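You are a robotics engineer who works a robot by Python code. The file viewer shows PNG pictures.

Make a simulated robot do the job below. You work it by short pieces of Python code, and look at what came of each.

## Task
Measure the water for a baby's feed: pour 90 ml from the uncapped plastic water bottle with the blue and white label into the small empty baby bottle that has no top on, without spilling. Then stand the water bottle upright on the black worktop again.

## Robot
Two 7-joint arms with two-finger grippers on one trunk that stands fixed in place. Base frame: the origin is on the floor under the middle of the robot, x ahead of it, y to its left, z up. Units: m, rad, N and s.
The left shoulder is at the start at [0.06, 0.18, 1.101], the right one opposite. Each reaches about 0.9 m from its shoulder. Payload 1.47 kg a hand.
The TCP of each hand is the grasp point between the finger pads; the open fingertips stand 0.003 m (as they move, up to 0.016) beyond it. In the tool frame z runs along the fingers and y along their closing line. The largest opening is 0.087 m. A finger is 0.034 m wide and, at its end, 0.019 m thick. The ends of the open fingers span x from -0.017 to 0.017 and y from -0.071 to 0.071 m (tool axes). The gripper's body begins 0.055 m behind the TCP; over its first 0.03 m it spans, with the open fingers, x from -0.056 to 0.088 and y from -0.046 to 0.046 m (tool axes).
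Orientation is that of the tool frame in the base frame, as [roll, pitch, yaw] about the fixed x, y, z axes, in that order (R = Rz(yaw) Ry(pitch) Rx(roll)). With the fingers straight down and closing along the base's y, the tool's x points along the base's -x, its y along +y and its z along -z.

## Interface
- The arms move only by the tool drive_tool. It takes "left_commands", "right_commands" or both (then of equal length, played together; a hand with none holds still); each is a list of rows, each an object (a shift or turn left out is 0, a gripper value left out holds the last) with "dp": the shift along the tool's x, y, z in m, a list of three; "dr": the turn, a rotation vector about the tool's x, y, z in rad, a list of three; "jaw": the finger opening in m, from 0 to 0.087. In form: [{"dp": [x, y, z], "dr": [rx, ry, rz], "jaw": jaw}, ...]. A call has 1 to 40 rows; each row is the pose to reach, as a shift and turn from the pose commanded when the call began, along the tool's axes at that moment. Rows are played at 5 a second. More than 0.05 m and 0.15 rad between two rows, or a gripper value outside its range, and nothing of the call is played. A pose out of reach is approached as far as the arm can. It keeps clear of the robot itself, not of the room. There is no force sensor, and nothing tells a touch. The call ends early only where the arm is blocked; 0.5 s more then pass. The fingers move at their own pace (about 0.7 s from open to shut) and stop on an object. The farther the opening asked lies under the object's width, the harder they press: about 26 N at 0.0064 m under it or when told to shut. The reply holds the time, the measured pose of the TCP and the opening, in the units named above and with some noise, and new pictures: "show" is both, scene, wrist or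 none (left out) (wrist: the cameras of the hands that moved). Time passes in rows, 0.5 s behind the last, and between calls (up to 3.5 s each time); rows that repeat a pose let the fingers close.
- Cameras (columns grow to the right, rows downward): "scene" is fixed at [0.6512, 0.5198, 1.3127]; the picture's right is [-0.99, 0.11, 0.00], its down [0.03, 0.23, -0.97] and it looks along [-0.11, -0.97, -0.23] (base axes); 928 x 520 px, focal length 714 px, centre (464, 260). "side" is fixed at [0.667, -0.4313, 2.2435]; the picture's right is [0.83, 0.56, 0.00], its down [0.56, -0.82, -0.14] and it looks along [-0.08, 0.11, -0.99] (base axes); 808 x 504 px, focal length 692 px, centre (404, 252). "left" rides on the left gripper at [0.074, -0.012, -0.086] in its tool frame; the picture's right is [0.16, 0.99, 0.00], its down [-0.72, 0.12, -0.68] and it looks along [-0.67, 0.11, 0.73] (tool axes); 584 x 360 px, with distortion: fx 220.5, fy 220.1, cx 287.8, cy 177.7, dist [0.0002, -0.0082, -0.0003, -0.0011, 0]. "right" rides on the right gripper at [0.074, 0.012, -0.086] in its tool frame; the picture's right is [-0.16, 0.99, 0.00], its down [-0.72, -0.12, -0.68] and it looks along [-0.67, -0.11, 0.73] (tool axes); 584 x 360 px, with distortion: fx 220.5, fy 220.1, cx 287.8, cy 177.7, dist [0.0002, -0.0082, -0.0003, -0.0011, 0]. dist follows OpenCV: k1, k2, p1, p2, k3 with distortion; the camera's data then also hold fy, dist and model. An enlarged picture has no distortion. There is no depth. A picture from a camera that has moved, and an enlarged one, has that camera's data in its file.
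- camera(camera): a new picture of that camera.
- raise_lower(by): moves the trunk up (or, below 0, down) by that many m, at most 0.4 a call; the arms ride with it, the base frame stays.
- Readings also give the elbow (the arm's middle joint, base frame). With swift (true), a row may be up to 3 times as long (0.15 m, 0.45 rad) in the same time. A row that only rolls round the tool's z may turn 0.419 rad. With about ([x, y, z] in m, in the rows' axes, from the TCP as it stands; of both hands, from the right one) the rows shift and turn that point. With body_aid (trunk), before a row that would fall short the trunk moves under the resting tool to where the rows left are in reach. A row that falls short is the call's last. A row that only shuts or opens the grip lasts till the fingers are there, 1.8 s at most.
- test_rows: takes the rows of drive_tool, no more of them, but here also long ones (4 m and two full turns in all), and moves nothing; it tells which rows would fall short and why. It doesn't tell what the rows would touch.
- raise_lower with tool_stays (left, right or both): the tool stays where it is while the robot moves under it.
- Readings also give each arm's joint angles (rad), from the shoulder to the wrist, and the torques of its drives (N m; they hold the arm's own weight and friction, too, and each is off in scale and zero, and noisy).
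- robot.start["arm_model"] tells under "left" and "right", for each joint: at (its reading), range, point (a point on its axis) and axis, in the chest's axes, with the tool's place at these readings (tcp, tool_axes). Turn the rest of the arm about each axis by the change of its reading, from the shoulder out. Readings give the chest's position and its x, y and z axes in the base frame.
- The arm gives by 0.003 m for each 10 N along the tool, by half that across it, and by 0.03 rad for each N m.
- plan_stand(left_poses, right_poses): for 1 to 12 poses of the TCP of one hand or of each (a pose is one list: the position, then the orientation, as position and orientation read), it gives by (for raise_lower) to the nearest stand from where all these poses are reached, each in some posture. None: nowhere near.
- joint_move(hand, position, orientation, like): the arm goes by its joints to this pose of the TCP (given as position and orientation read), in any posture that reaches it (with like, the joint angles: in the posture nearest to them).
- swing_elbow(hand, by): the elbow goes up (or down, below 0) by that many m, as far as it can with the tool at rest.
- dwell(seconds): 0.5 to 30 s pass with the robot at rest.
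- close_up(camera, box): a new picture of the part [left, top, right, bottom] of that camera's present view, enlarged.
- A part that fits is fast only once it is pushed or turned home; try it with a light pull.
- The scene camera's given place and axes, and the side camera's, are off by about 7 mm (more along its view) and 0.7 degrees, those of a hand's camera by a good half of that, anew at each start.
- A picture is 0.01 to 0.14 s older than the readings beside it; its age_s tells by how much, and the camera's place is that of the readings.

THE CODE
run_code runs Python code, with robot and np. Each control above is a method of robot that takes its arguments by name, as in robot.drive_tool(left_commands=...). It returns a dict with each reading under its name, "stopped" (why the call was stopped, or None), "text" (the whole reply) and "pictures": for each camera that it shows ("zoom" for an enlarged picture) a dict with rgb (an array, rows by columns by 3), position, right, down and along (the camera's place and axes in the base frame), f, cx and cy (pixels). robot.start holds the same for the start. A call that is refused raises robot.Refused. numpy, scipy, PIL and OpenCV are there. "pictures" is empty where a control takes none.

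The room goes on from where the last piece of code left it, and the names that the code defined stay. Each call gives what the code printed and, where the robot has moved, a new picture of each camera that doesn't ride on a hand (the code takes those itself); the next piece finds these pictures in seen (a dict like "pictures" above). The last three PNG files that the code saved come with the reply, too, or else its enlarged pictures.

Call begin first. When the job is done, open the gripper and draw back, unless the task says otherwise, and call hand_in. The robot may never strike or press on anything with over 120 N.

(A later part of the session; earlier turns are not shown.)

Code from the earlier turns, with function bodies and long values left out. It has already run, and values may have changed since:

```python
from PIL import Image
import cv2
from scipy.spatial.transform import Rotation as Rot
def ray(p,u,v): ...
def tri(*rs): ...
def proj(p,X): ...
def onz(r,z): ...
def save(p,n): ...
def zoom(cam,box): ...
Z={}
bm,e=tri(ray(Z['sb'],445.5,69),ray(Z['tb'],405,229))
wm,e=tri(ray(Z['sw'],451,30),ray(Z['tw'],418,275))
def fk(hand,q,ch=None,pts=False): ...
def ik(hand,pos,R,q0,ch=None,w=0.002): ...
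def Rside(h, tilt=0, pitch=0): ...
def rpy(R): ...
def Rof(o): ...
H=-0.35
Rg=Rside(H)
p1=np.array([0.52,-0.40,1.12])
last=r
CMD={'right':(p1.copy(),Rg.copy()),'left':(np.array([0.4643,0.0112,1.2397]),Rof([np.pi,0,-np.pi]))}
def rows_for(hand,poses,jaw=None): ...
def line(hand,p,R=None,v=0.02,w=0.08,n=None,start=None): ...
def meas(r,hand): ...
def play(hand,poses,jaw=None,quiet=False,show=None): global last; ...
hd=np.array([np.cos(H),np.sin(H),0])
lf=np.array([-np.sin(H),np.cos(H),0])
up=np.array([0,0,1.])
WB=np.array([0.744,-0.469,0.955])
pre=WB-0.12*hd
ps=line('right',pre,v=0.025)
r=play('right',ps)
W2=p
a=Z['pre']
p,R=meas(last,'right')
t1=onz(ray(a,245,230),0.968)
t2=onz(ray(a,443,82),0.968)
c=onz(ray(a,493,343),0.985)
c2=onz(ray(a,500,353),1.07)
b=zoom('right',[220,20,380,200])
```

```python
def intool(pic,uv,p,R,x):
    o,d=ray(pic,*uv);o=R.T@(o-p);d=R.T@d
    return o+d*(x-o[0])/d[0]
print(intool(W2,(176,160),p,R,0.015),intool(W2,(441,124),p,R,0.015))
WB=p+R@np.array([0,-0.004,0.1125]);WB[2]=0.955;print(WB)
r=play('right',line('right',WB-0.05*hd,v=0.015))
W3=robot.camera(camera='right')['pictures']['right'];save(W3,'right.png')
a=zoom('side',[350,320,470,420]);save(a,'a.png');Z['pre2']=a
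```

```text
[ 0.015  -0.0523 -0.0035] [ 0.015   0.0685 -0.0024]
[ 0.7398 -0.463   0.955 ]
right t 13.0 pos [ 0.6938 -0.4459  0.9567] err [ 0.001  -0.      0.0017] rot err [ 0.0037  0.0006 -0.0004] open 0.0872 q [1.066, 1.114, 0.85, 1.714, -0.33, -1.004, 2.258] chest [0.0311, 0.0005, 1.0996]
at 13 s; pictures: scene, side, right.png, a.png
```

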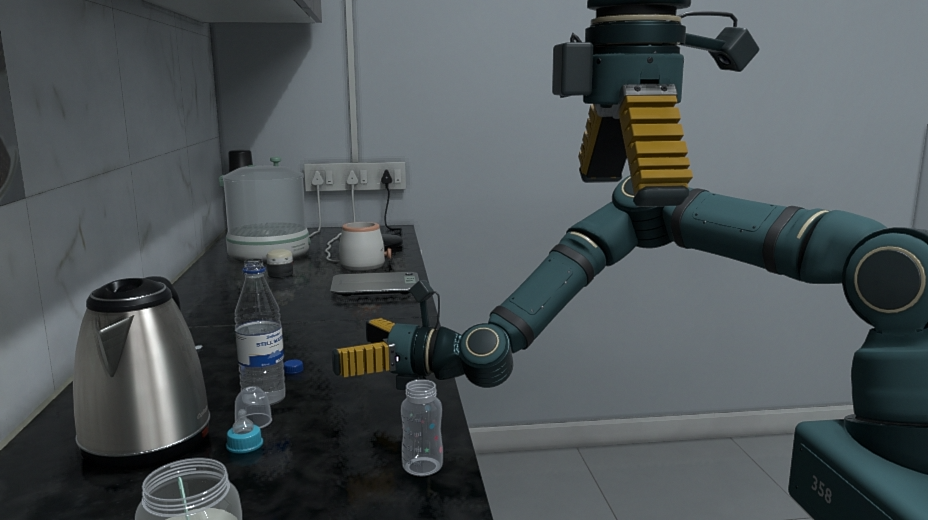

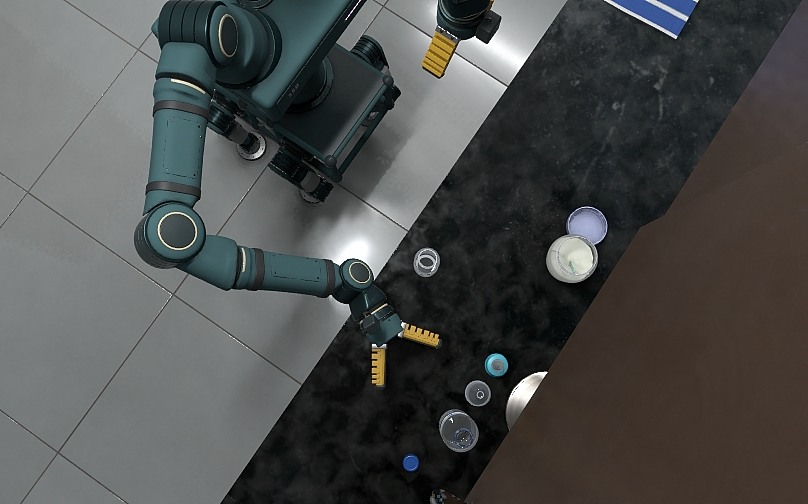

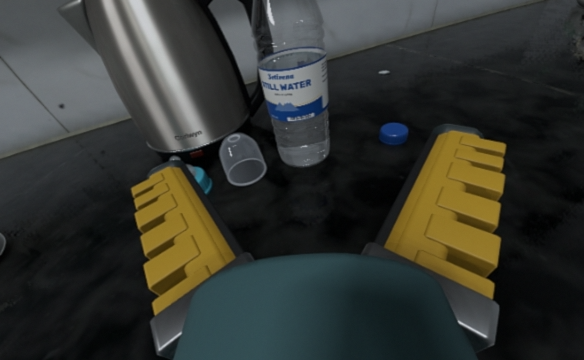

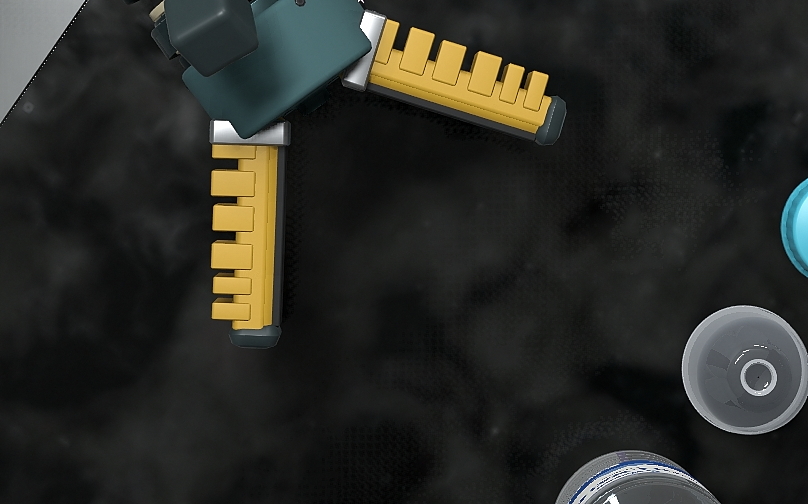

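```python
print(last['text'])
a0=zoom('side',[400,350,540,480])
r=robot.dwell(seconds=2);last=r
a=zoom('side',[400,350,540,480]);save(a,'a.png');Z['tw2']=a
print('change',np.abs(a0['rgb'].astype(int)-a['rgb']).mean())
b=zoom('scene',[200,250,360,430]);save(b,'b.png');Z['sw2']=b
c=zoom('right',[210,0,400,190]);save(c,'c.png');Z['r3']=c
```

```text
t: 13.0
left_position: [0.4644, 0.0112, 1.2397]
left_orientation: [3.141, 0.0, -3.142]
left_opening: 0.0869
left_joint angles: [-0.628, 0.344, -0.047, 1.562, -0.278, 1.438, 0.648]
left_joint torques: [-4.06, -15.48, 3.9, -7.85, 0.07, -0.04, -0.03]
left_elbow: [0.1889, 0.2078, 1.4407]
right_position: [0.6938, -0.4459, 0.9567]
right_orientation: [-2.092, -1.567, -1.4]
right_opening: 0.0872
right_joint angles: [1.066, 1.114, 0.85, 1.714, -0.33, -1.004, 2.258]
right_joint torques: [-6.46, -23.47, 9.74, -0.89, -0.78, -0.97, 0.01]
right_elbow: [0.2502, -0.4918, 1.1363]
right joints allow a turn about the tool's z of: [2.094, -6.283]
trunk travel left (down, up): [-0.1, 0.13]
chest position: [0.0311, 0.0005, 1.0996]
chest axes: [[1.0, 0.0, 0.0], [0.0, 1.0, 0.0], [0.0, 0.0, 1.0]]
change 1.2854924629367699
at 15 s; pictures: scene, side, a.png, b.png, c.png
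```

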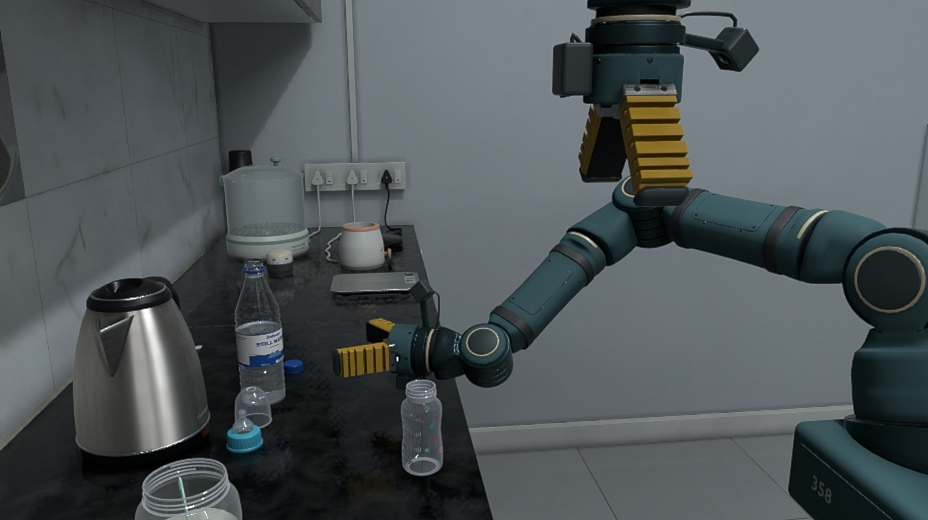

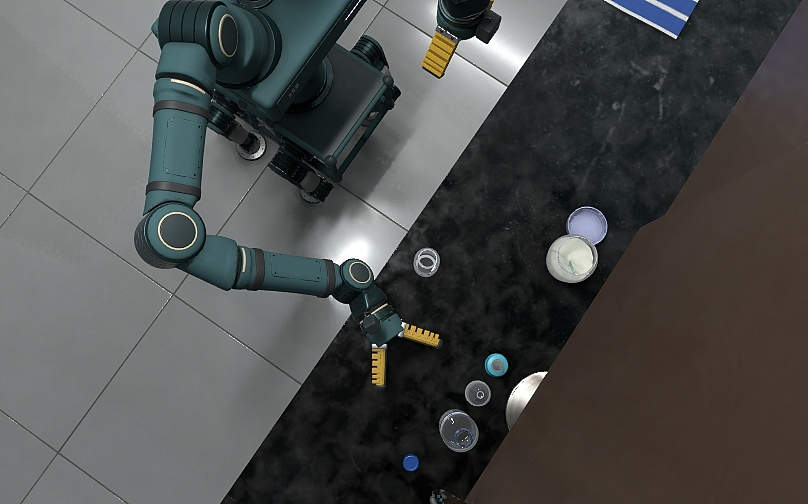

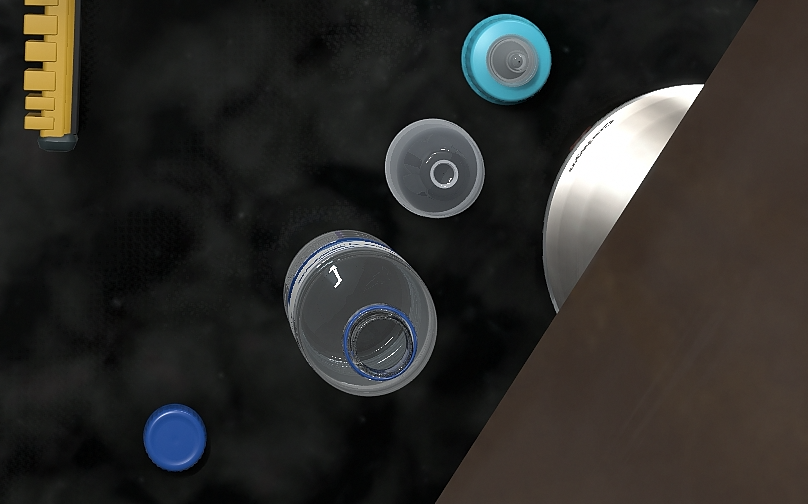

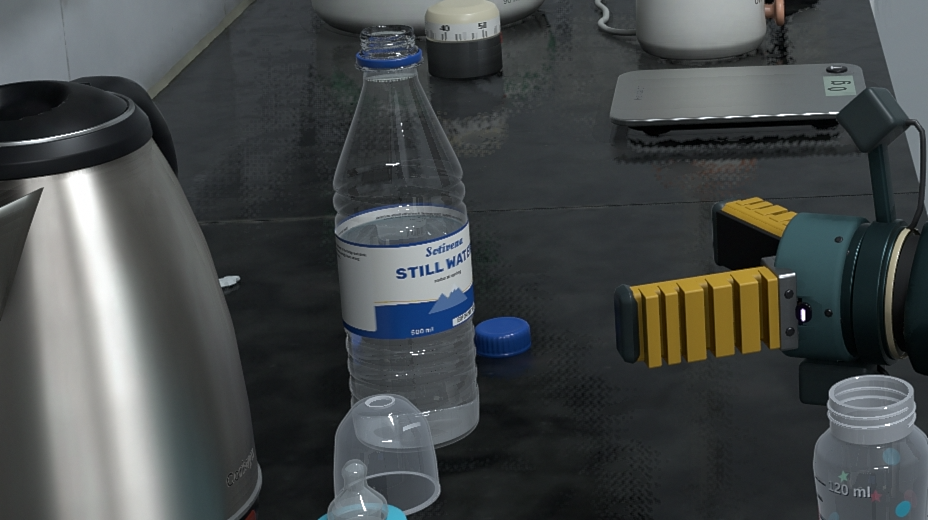

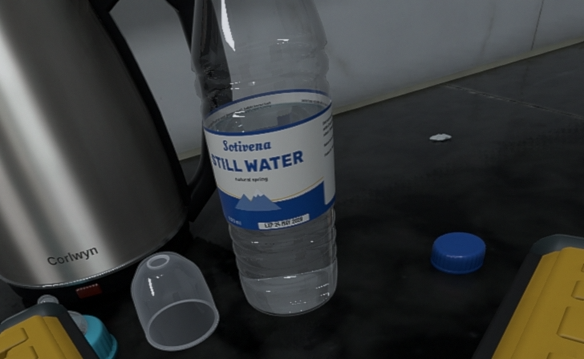

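```python
p,R=meas(last,'right')
wm2,e=tri(ray(Z['sw2'],388,35),ray(Z['tw2'],381,344));print(wm2,e,wm2-wm)
a=Z['pre2']
t1=onz(ray(a,281,338),0.968);t2=onz(ray(a,539,139),0.968)
c=onz(ray(Z['tw2'],381,344),1.07)
print('tips',R.T@(t1-p),R.T@(t2-p),'bottle',R.T@(c-p),c)
print('dome',onz(ray(Z['tw2'],435,168),0.865),'kettle edge',onz(ray(Z['tw2'],545,240),0.88),onz(ray(Z['tw2'],556,310),0.88),onz(ray(Z['tw2'],600,118),0.88))
WB=c+(np.array([0.7398,-0.463,0])-np.array([0.7439,-0.4679,0]))+0.002*lf;WB[2]=0.955;print(WB)
print(robot.test_rows(right_commands=rows_for('right',line('right',WB,v=0.015)))['text'])
print(ik('right',WB,Rg,np.array(last['right_joint angles'])))
```

```text
[ 0.8364 -0.4998  1.0697] [0.0025, 0.0025] [ 0.09   -0.0317 -0.0019]
tips [0.0113 0.065  0.0102] [ 0.0109 -0.052   0.0067] bottle [0.1134 0.0022 0.1504] [ 0.8339 -0.5001  1.07  ]
dome [ 0.8377 -0.4248  0.865 ] kettle edge [ 0.9004 -0.4234  0.88  ] [ 0.9235 -0.4487  0.88  ] [ 0.8905 -0.3579  0.88  ]
[ 0.8305 -0.4933  0.955 ]
every row is in reach
(array([ 0.7826,  1.3358,  0.8397,  0.9592, -0.4057, -0.5912,  2.3492]), np.float64(3.8258688970627984e-05))
at 15 s; pictures: scene, side
```

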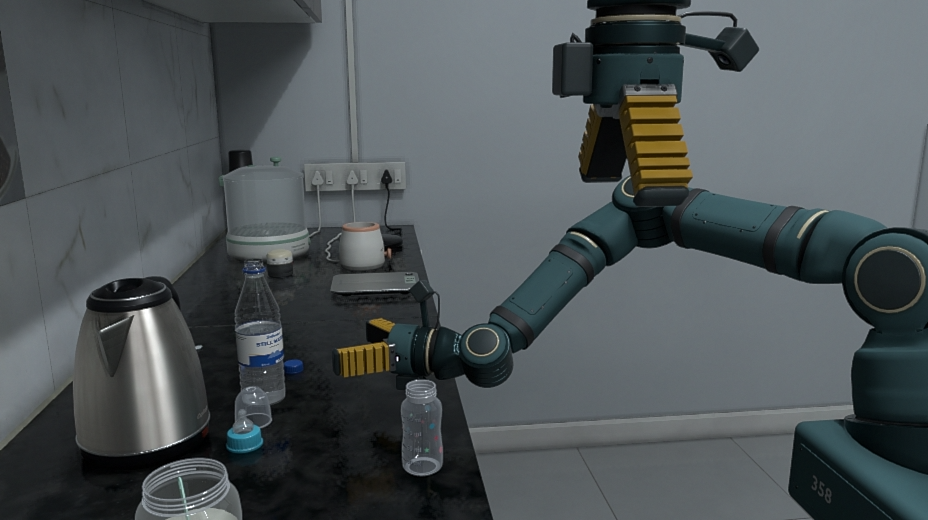

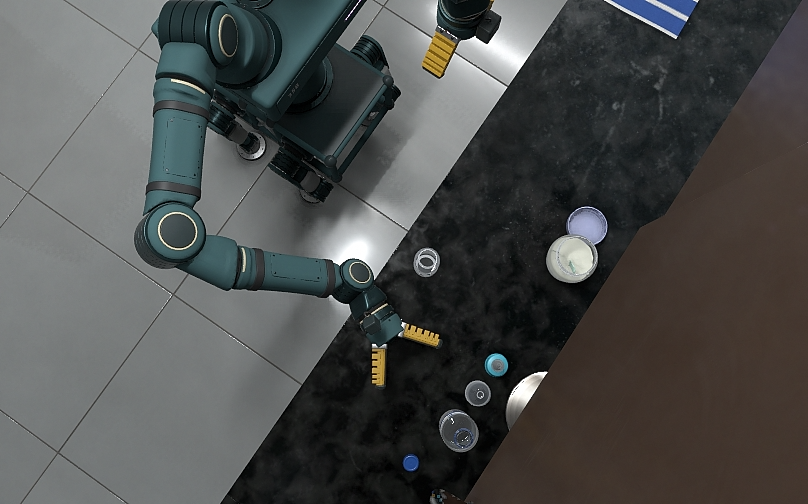

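```python
r=play('right',line('right',WB-0.05*hd,v=0.01))
W3=robot.camera(camera='right')['pictures']['right'];save(W3,'right.png')
a=zoom('side',[385,355,505,470]);save(a,'a.png');Z['pre3']=a
```

```text
right t 18.6 pos [ 0.7848 -0.4764  0.9557] err [ 0.0013 -0.0002  0.0007] rot err [ 0.0028  0.0005 -0.0044] open 0.0872 q [0.902, 1.239, 0.848, 1.278, -0.346, -0.757, 2.285] chest [0.031, 0.0005, 1.0996]
at 19 s; pictures: scene, side, right.png, a.png
```

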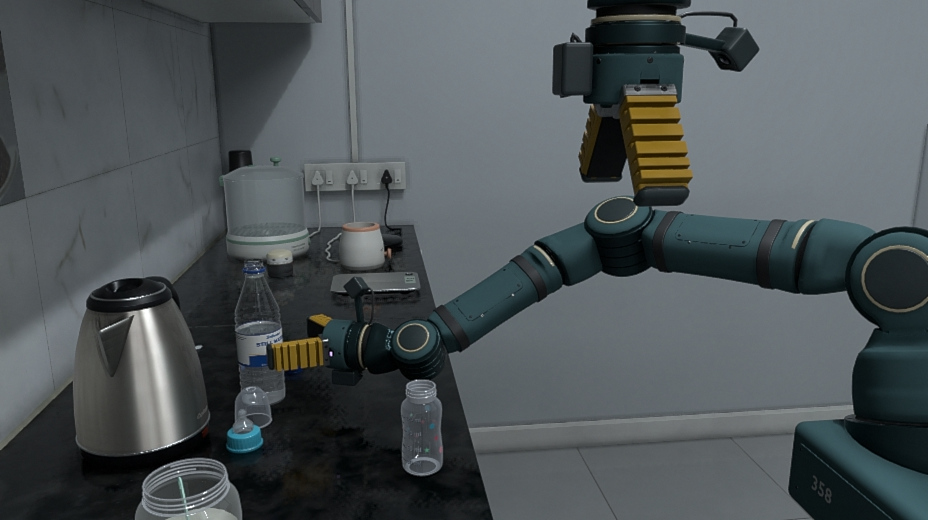

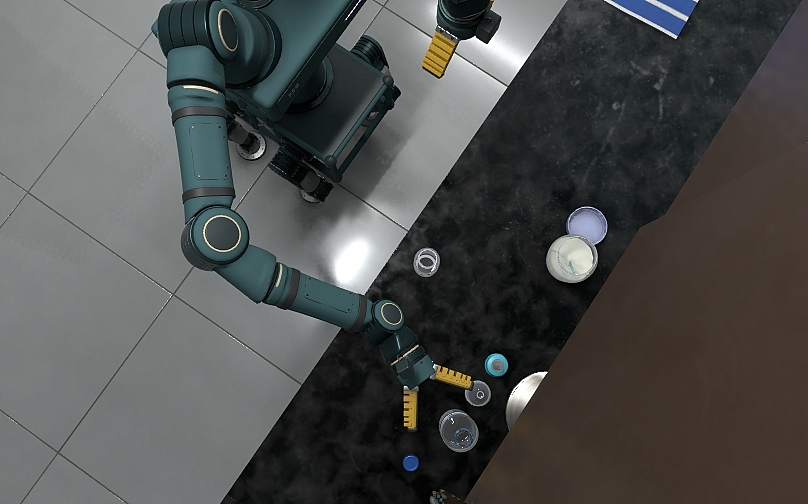

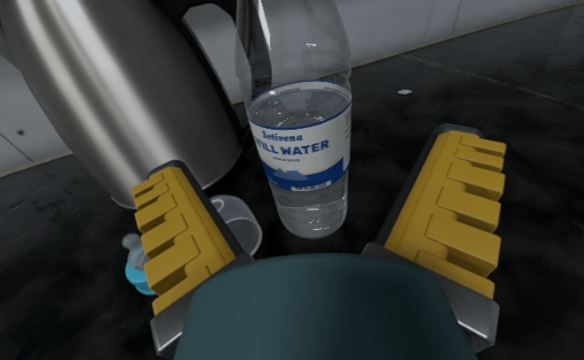

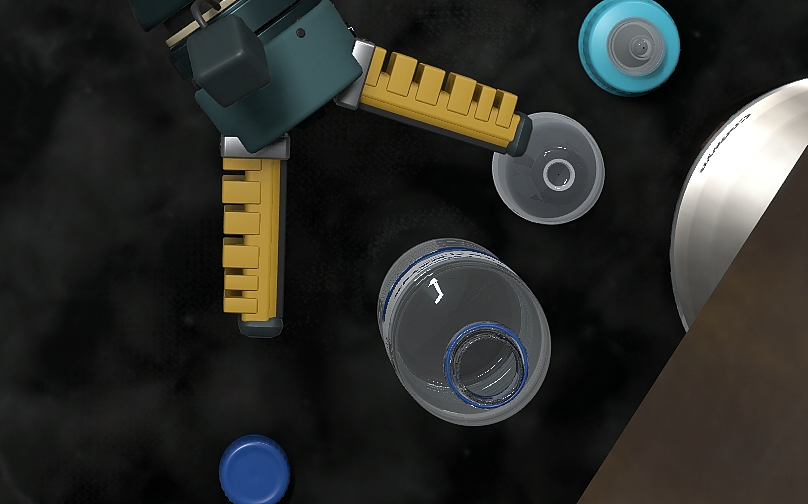

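```python
p,R=meas(last,'right');a=Z['pre3']
t1=onz(ray(a,283,329),0.968);t2=onz(ray(a,511,150),0.968)
c=onz(ray(a,488,366),1.07)
print('tips',R.T@(t1-p),R.T@(t2-p),'bottle',R.T@(c-p),c)
G=WB-0.006*hd
r=play('right',line('right',G,v=0.008))
W3=robot.camera(camera='right')['pictures']['right'];save(W3,'right.png')
a=zoom('side',[385,355,505,470]);save(a,'a.png');Z['pre4']=a
```

```text
tips [0.0125 0.0651 0.0091] [ 0.0122 -0.0535  0.005 ] bottle [0.1144 0.0046 0.0539] [ 0.8338 -0.4997  1.07  ]
right t 20.7 pos [ 0.8245 -0.4907  0.9558] err [-0.0004  0.0006  0.0008] rot err [0.0037 0.0006 0.0016] open 0.0872 q [0.803, 1.325, 0.853, 1.004, -0.391, -0.609, 2.325] chest [0.0311, 0.0005, 1.0996]
at 21 s; pictures: scene, side, right.png, a.png
```

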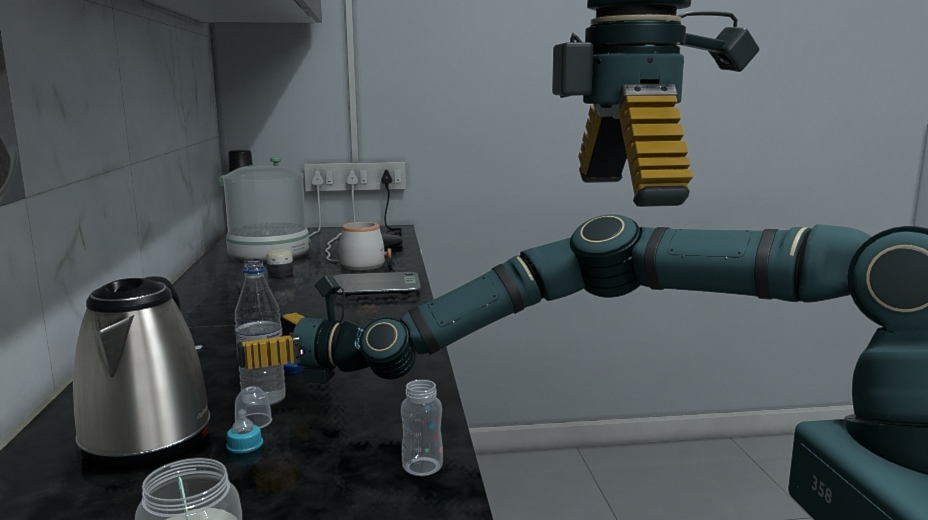

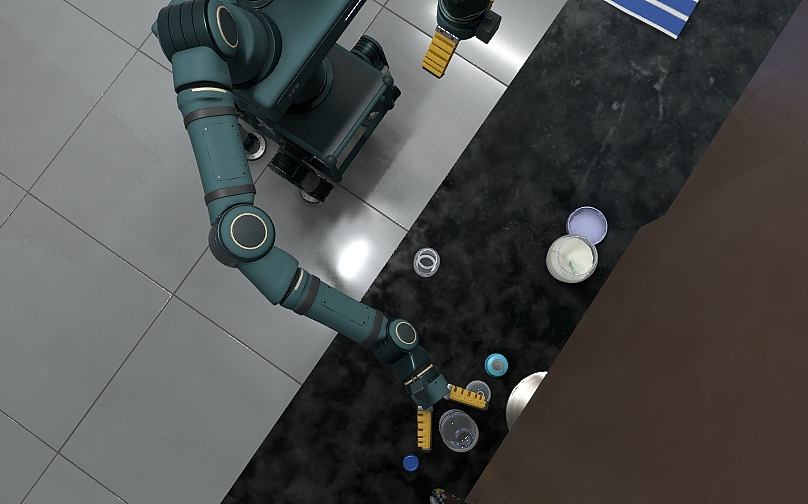

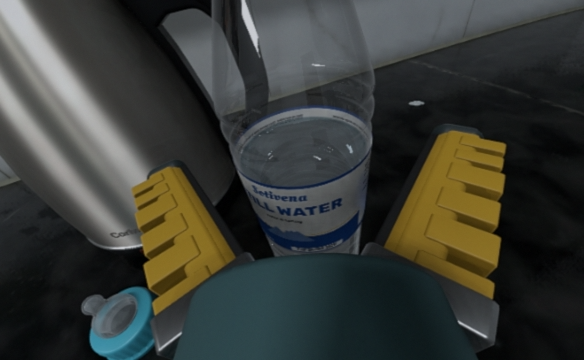

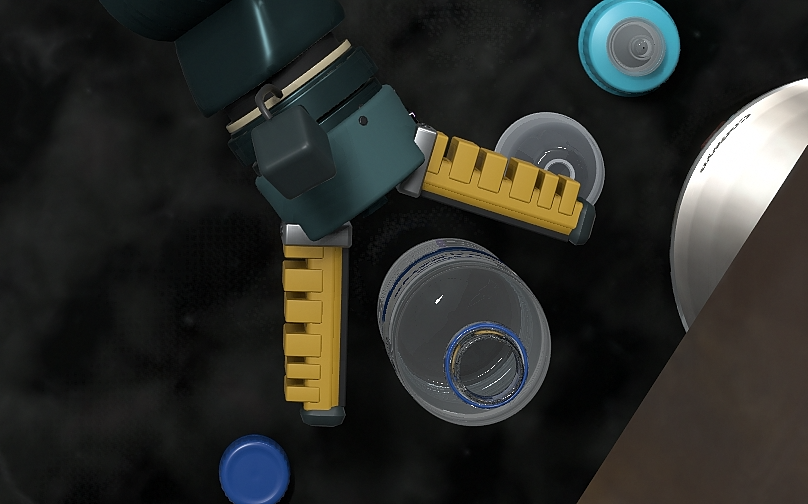

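```python
G=WB-0.001*hd+0.001*lf
r=play('right',line('right',G,v=0.003))
for j in [0.078,0.072,0.066,0.060]:
    r=robot.drive_tool(right_commands=[{'jaw':j}]*3);last=r;print(j,r['right_opening'],r['right_position'],r['right_joint torques'])
W3=robot.camera(camera='right')['pictures']['right'];save(W3,'right.png')
a=zoom('side',[385,355,505,470]);save(a,'a.png');Z['grip']=a
```

```text
right t 21.6 pos [ 0.8293 -0.4917  0.9551] err [-0.0006  0.0003  0.0001] rot err [ 0.0027  0.0008 -0.0034] open 0.0872 q [0.792, 1.333, 0.855, 0.972, -0.398, -0.593, 2.33] chest [0.0312, 0.0005, 1.0996]
0.078 0.0788 [0.8293, -0.4915, 0.955] [-8.17, -27.63, 8.17, -2.37, -0.55, -0.95, 0.08]
0.072 0.0727 [0.8293, -0.4915, 0.9551] [-8.24, -27.58, 8.17, -2.4, -0.56, -0.94, 0.07]
0.066 0.0668 [0.8293, -0.4915, 0.9551] [-8.13, -27.28, 8.23, -2.5, -0.55, -0.92, 0.07]
0.06 0.0616 [0.8293, -0.4915, 0.955] [-8.27, -27.34, 8.2, -2.44, -0.55, -0.95, 0.08]
at 26 s; pictures: scene, side, right.png, a.png
```

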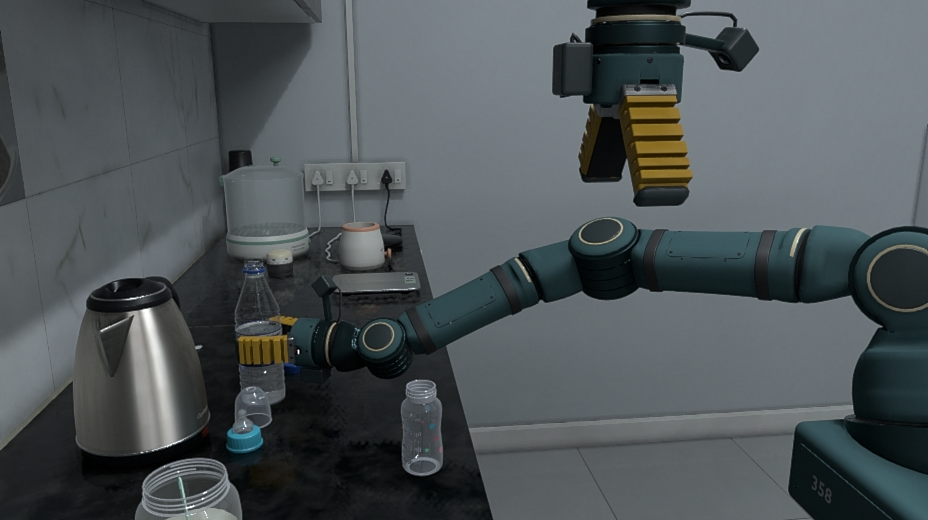

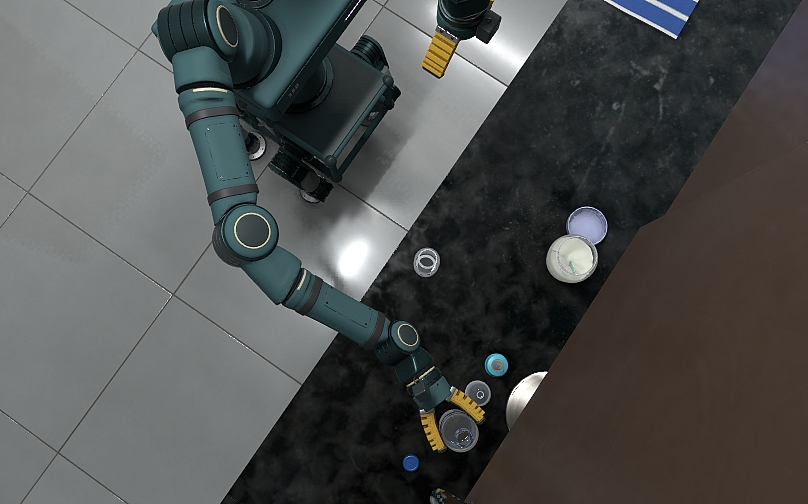

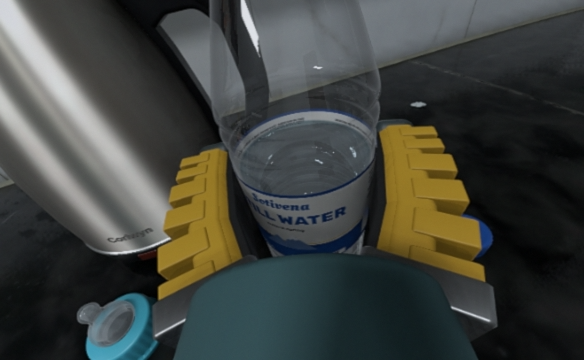

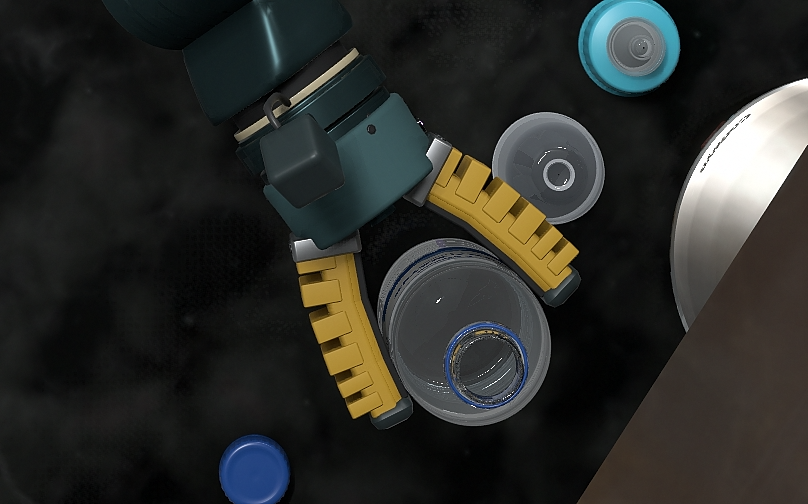

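```python
for j in [0.056,0.052]:
    r=robot.drive_tool(right_commands=[{'jaw':j}]*4);last=r;print(j,r['right_opening'],r['right_position'],r['right_joint torques'])
W3=robot.camera(camera='right')['pictures']['right'];save(W3,'right.png')
a=zoom('side',[385,355,505,470]);save(a,'a.png');Z['grip2']=a
```

```text
0.056 0.0591 [0.8294, -0.4916, 0.9551] [-8.04, -27.29, 7.99, -2.33, -0.55, -0.9, 0.06]
0.052 0.0598 [0.8297, -0.4917, 0.9552] [-8.0, -27.13, 7.91, -2.11, -0.55, -0.86, 0.08]
at 29 s; pictures: scene, side, right.png, a.png
```

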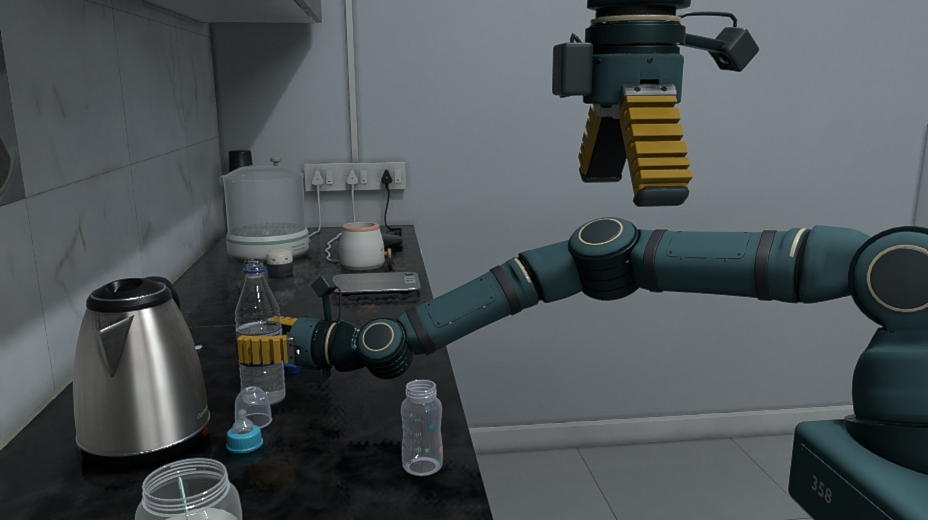

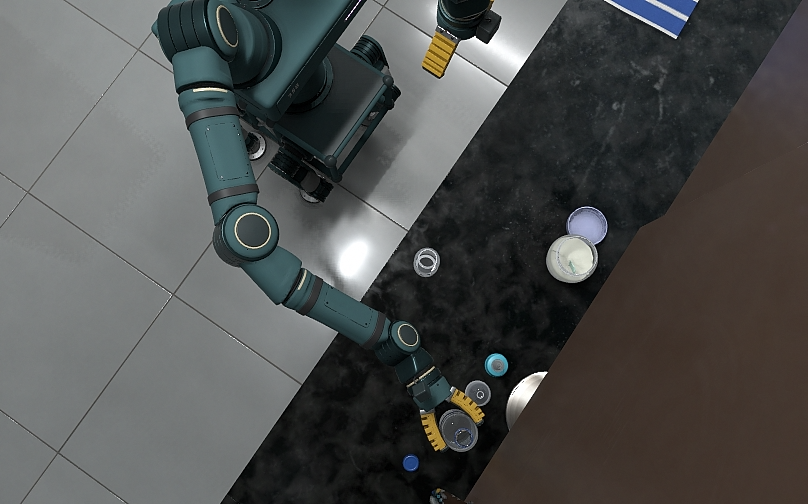

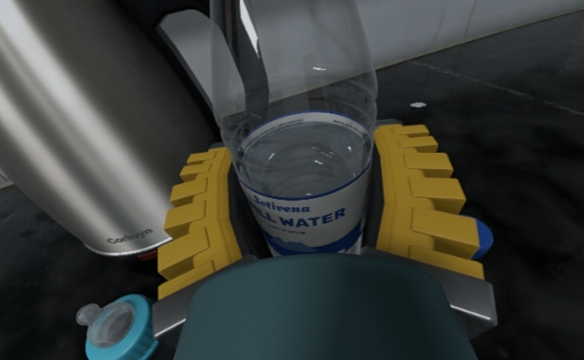

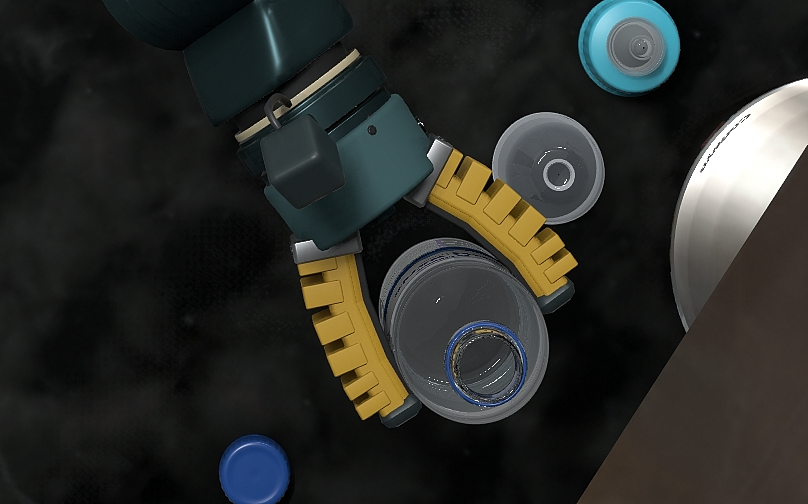

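```python
GP,GR=meas(last,'right')
b0=zoom('scene',[200,250,360,430]);save(b0,'a.png');Z['sw3']=b0
r=play('right',line('right',G+0.015*up,v=0.004))
w0=robot.camera(camera='right')['pictures']['right']
r=robot.dwell(seconds=3);last=r;print(r['right_opening'],r['right_position'],r['right_joint torques'])
w1=robot.camera(camera='right')['pictures']['right'];save(w1,'right.png')
b=zoom('scene',[200,250,360,430]);save(b,'b.png');Z['sw4']=b
def shift(a,b,box):
    l,t,rr,bb=box
    A=cv2.cvtColor(a['rgb'],cv2.COLOR_RGB2GRAY).astype(np.float32)[t:bb,l:rr];B=cv2.cvtColor(b['rgb'],cv2.COLOR_RGB2GRAY).astype(np.float32)[t:bb,l:rr]
    return cv2.phaseCorrelate(A,B,cv2.createHanningWindow(A.shape[::-1],cv2.CV_32F))
print(shift(W3,w0,(250,185,360,250)),shift(w0,w1,(250,185,360,250)))
WREF=w1
```

```text
right t 30.2 pos [ 0.8292 -0.4921  0.9689] err [-0.0007 -0.0001 -0.0011] rot err [ 0.0037  0.0007 -0.0034] open 0.0598 q [0.791, 1.306, 0.857, 0.99, -0.361, -0.588, 2.307] chest [0.0314, 0.0003, 1.0996]
0.0598 [0.8293, -0.4921, 0.9688] [-8.93, -29.8, 9.39, -3.12, -0.82, -1.33, 0.05]
((0.23241370924871774, 0.3832086739675731), 0.9729269058616073) ((-0.025131082004996586, -0.017128201152807776), 0.9507819034435131)
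at 33 s; pictures: scene, side, a.png, right.png, b.png
```

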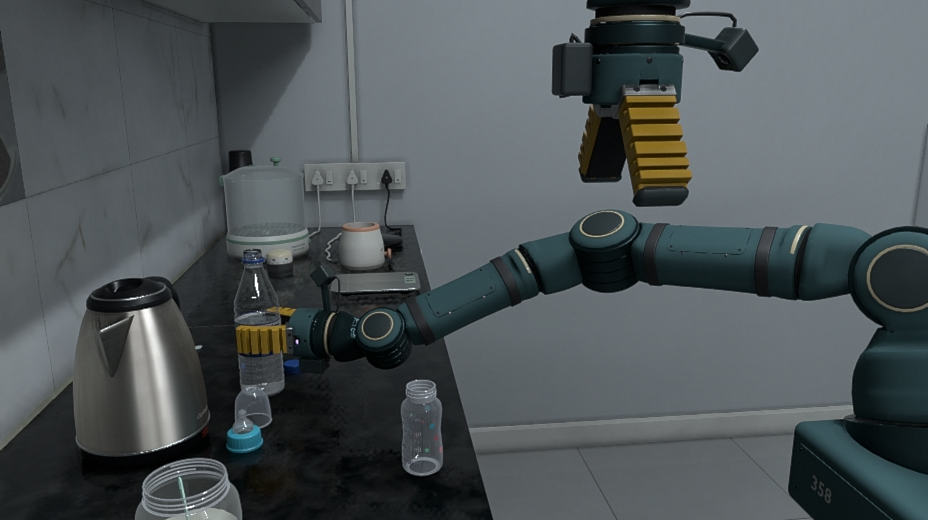

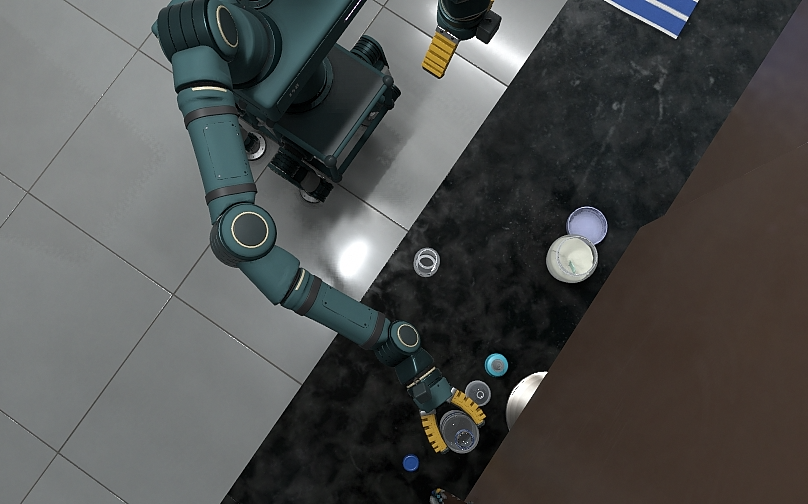

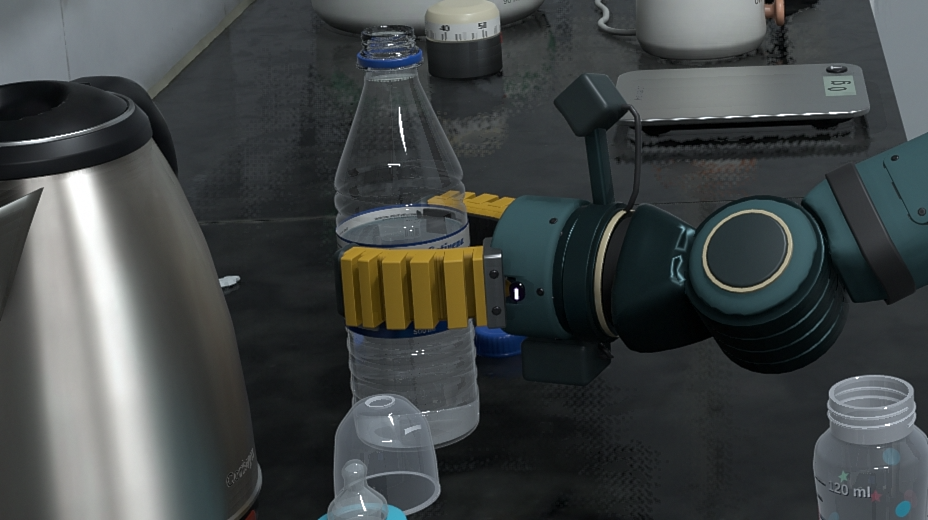

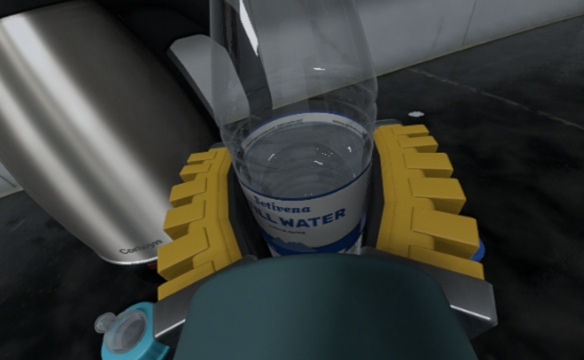

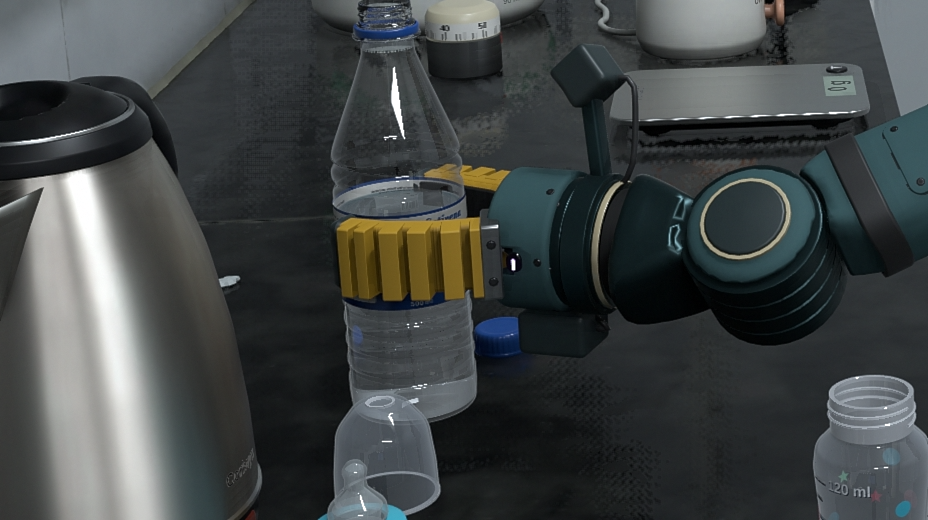

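```python
def axis_pt(pic,uv,c):
    # point on the vertical plane through c facing the camera
    o,d=ray(pic,*uv);n=np.array([c[0]-o[0],c[1]-o[1],0]);n/=np.linalg.norm(n)
    X=o+d*((np.array(c)-o)@n)/(d@n);s=np.array([-n[1],n[0],0])
    return (X-c)@s,X[2]
def on_cyl(pic,uv,c,rad,far=False):
    o,d=ray(pic,*uv);oo=o[:2]-np.array(c)[:2];A=d[:2]@d[:2];B=oo@d[:2];C=oo@oo-rad**2
    t=(-B+(1 if far else -1)*np.sqrt(max(B*B-A*C,0)))/A
    return o+t*d
im=Image.fromarray(Z['sw']['rgb']).crop((370,0,570,520)).resize((500,1300),Image.LANCZOS);im.save('a.png')
for uv in [(422,30),(480,30),(417,58),(489,57),(425,78),(481,78),(410,125),(503,122),(398,165),(519,160),(389,200),(531,195),(390,248),(536,243),(397,345),(541,340),(405,460),(544,455)]:
    print(uv,np.round(axis_pt(Z['sw'],uv,wm),4))
print('label top front',on_cyl(Z['sw'],(465,268),wm,.0325),'back',on_cyl(Z['sw'],(462,222),wm,.0325,True),'water back',on_cyl(Z['sw'],(462,235),wm,.032,True),'label bottom',on_cyl(Z['sw'],(470,371),wm,.0325),'base',on_cyl(Z['sw'],(475,497),wm,.03))
print('baby ticks',[on_cyl(Z['sb'],uv,bm,rr)[2].round(4) for uv,rr in[((378,412),.0245),((379,347),.024),((380,279),.023),((374,218),.024)]],[on_cyl(Z['sb'],uv,bm,rr)[2].round(4) for uv,rr in[((398,418),.0245),((397,354),.024),((397,285),.023),((397,222),.024)]])
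```

```text
(422, 30) [0.0147 1.0724]
(480, 30) [-0.0105  1.0711]
(417, 58) [0.0175 1.0598]
(489, 57) [-0.0139  1.0585]
(425, 78) [0.0145 1.0504]
(481, 78) [-0.0099  1.049 ]
(410, 125) [0.0221 1.0291]
(503, 122) [-0.0187  1.028 ]
(398, 165) [0.0283 1.0108]
(519, 160) [-0.0251  1.0097]
(389, 200) [0.0331 0.9946]
(531, 195) [-0.0298  0.9927]
(390, 248) [0.0339 0.9719]
(536, 243) [-0.0311  0.9696]
(397, 345) [0.0333 0.9252]
(541, 340) [-0.0316  0.9222]
(405, 460) [0.0327 0.8684]
(544, 455) [-0.0307  0.8648]
label top front [ 0.7444 -0.4356  0.9715] back [ 0.7511 -0.5002  0.9712] water back [ 0.7513 -0.4997  0.965 ] label bottom [ 0.7445 -0.4356  0.9229] base [ 0.7453 -0.4381  0.8608]
baby ticks [np.float64(0.8769), np.float64(0.8958), np.float64(0.915), np.float64(0.9324)] [np.float64(0.878), np.float64(0.8962), np.float64(0.9155), np.float64(0.9341)]
at 33 s; pictures: a.png
```

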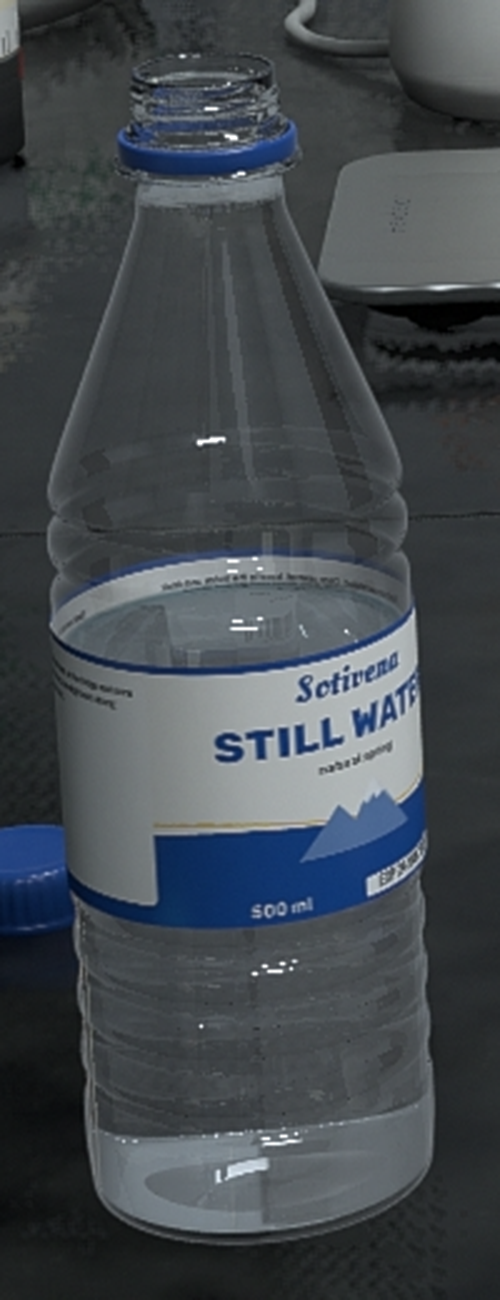

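```python
prof_h=np.array([0.002,0.008,0.06,0.125,0.134,0.150,0.168,0.189,0.195,0.211]);prof_r=np.array([0.029,0.0313,0.0315,0.0318,0.031,0.0262,0.020,0.0118,0.011,0.011])
hh=np.linspace(0.002,0.211,600);rr=np.interp(hh,prof_h,prof_r);dh=hh[1]-hh[0]
def held(th,head=0):
    # water under the plane through the low lip
    lev=0.211*np.cos(th)-0.011*np.sin(th)+head
    s=np.clip((lev-hh*np.cos(th))/np.sin(th)/rr,-1,1)
    return (rr**2*(np.arcsin(s)+np.pi/2+s*np.sqrt(1-s*s))).sum()*dh*1e6
V0=(np.pi*rr**2)[hh<0.105].sum()*dh*1e6;print('V0',V0,'full',(np.pi*rr**2).sum()*dh*1e6)
for d in range(66,92,2): print(d,round(held(np.radians(d))),round(V0-held(np.radians(d))),round(V0-held(np.radians(d),0.002)))
r=play('right',line('right',G+0.06*up,v=0.012))
A1=np.array([0.64,-0.45,1.015])
r=play('right',line('right',A1,v=0.012))
w1=robot.camera(camera='right')['pictures']['right'];print(shift(WREF,w1,(250,185,360,250)))
a=zoom('scene',[320,190,520,380]);save(a,'a.png');Z['s5']=a
```

```text
V0 320.2055182372691 full 508.3235777877126
66 484 -164 -170
68 477 -156 -164
70 467 -147 -156
72 456 -135 -145
74 440 -120 -132
76 420 -100 -114
78 393 -73 -90
80 357 -37 -57
82 315 5 -16
84 270 50 28
86 225 96 74
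88 179 141 120
90 135 185 165
right t 34.7 pos [ 0.8315 -0.4917  1.0137] err [ 0.0016  0.0003 -0.0013] rot err [0.0037 0.0007 0.0006] open 0.0598 q [0.78, 1.213, 0.838, 1.044, -0.251, -0.581, 2.262] chest [0.0303, 0.0001, 1.1005]
right t 40.1 pos [ 0.6412 -0.4513  1.0157] err [ 0.0012 -0.0013  0.0007] rot err [ 0.0018  0.0001 -0.0024] open 0.0598 q [1.175, 0.909, 0.895, 1.944, -0.257, -1.042, 2.292] chest [0.0303, 0.0001, 1.1001]
((0.06346158010256175, -0.011372096842684698), 0.9061305737053906)
at 40 s; pictures: scene, side, a.png
```

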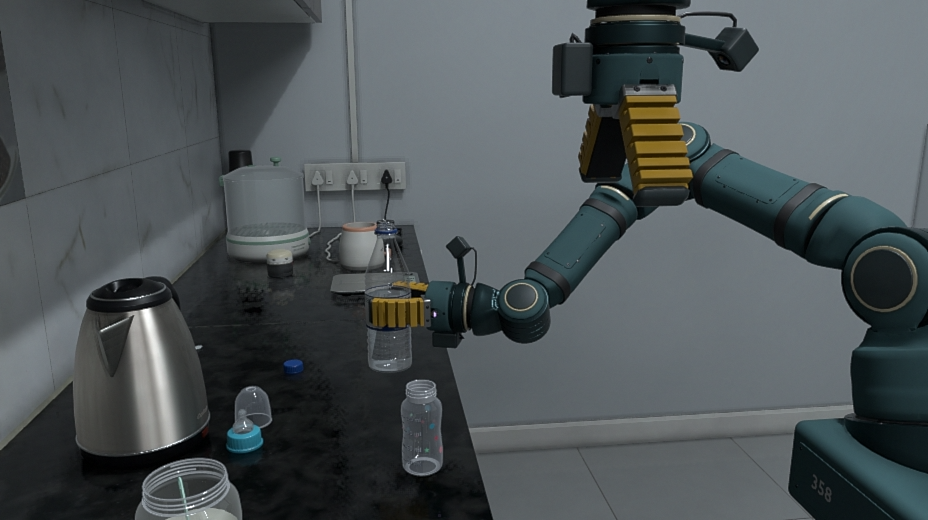

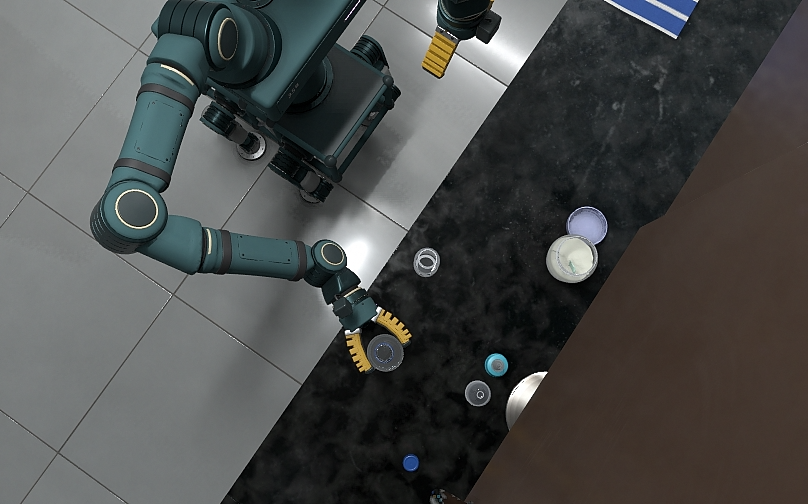

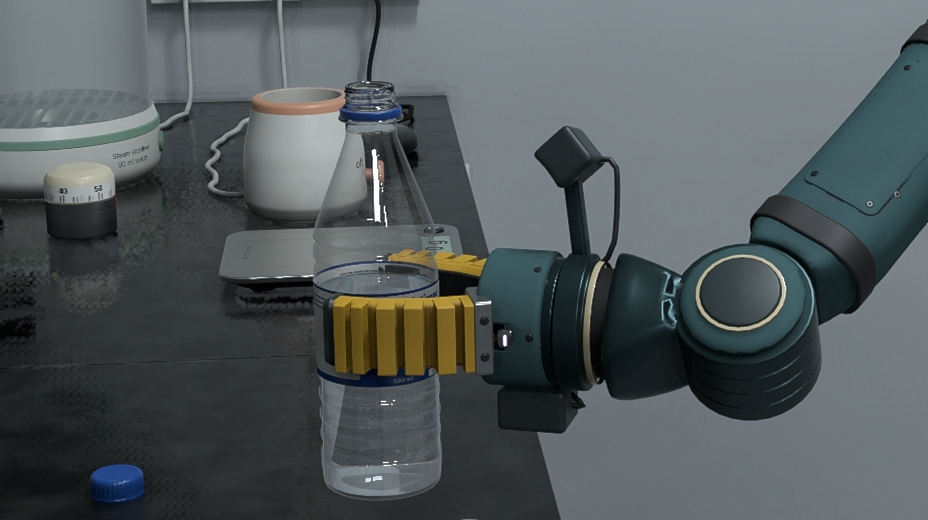

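```python
BM=np.array([0.610,-0.269,0.968])
hL=np.radians(-50)
RL=Rside(hL,0,np.radians(30))@Rot.from_rotvec([0,0,np.pi]).as_matrix()
camL=BM-0.25*np.array([np.cos(hL),np.sin(hL),0]);camL[2]=0.945
pL=camL-RL@np.array([0.074,-0.012,-0.086]);print(pL,RL)
pL0=pL+np.array([-0.04,0.05,0.10])
ps=line('left',pL0,RL,v=0.03,w=0.1);print(len(ps))
print(robot.test_rows(left_commands=rows_for('left',ps+line('left',pL,RL,start=ps[-1])))['text'])
q,e=ik('left',pL,RL,np.array(last['left_joint angles']));print(q,e,fk('left',q,pts=True)[2])
```

```text
[ 0.5302 -0.1552  0.9661] [[-0.3214  0.766   0.5567]
 [ 0.383   0.6428 -0.6634]
 [-0.866  -0.     -0.5   ]]
21
every row is in reach
[-0.6052  0.8536 -0.1675  2.0803 -0.3841 -0.6276 -0.0358] 6.243985140410732e-05 [[ 0.0596  0.1218  0.9448]
 [ 0.0596  0.1786  1.1004]
 [ 0.1273  0.1592  1.1839]
 [ 0.3088  0.0963  1.3555]
 [ 0.367   0.0468  1.271 ]
 [ 0.4231 -0.0276  1.0624]
 [ 0.4621 -0.074   1.0273]]
at 40 s; pictures: scene, side
```

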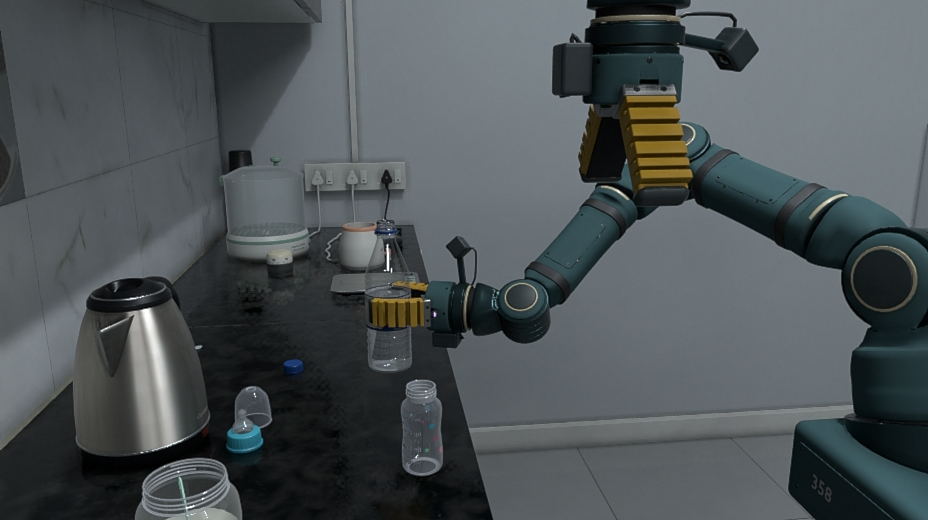

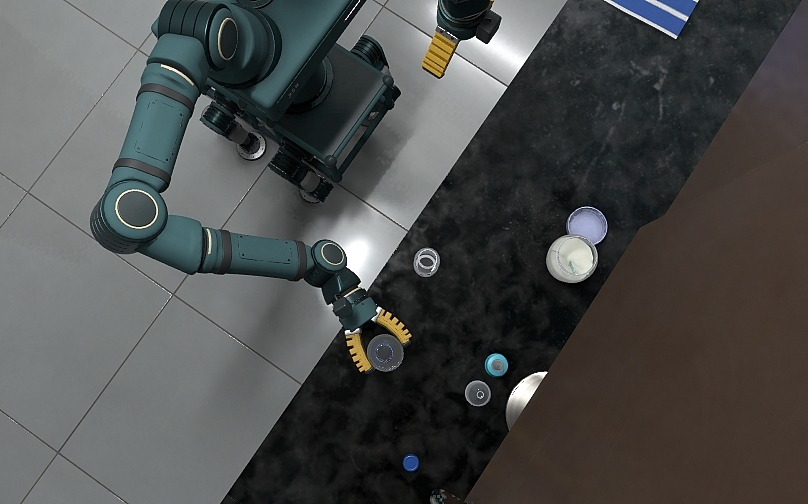

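```python
r=play('left',ps)
L0=robot.camera(camera='left')['pictures']['left']
Z['l0']=zoom('left',[200,0,380,140])
r=play('left',line('left',pL,RL,v=0.02))
print(r['right_position'])
L1=robot.camera(camera='left')['pictures']['left'];save(L1,'left.png')
uv=proj(L1,BM-0.04*up);print(uv)
Z['l1']=zoom('left',[int(uv[0]-60),int(uv[1]-70),int(uv[0]+60),int(uv[1]+70)]);save(Z['l1'],'a.png');save(Z['l0'],'b.png')
```

```text
left t 44.7 pos [ 0.4912 -0.1043  1.0648] err [ 0.001   0.0009 -0.0013] rot err [0.0053 0.0034 0.0044] open 0.0869 q [-0.953, 0.562, -0.545, 2.267, -0.667, -0.559, 0.344] chest [0.0302, -0.0001, 1.1001]
left t 47.1 pos [ 0.5302 -0.1547  0.9656] err [ 0.      0.0005 -0.0005] rot err [0.0053 0.0034 0.0054] open 0.0869 q [-0.881, 0.93, -0.49, 2.079, -0.522, -0.73, 0.305] chest [0.0302, 0.0001, 1.1003]
[0.6411, -0.4515, 1.0157]
[269.2983 111.5529]
at 47 s; pictures: scene, side, left.png, a.png, b.png
```

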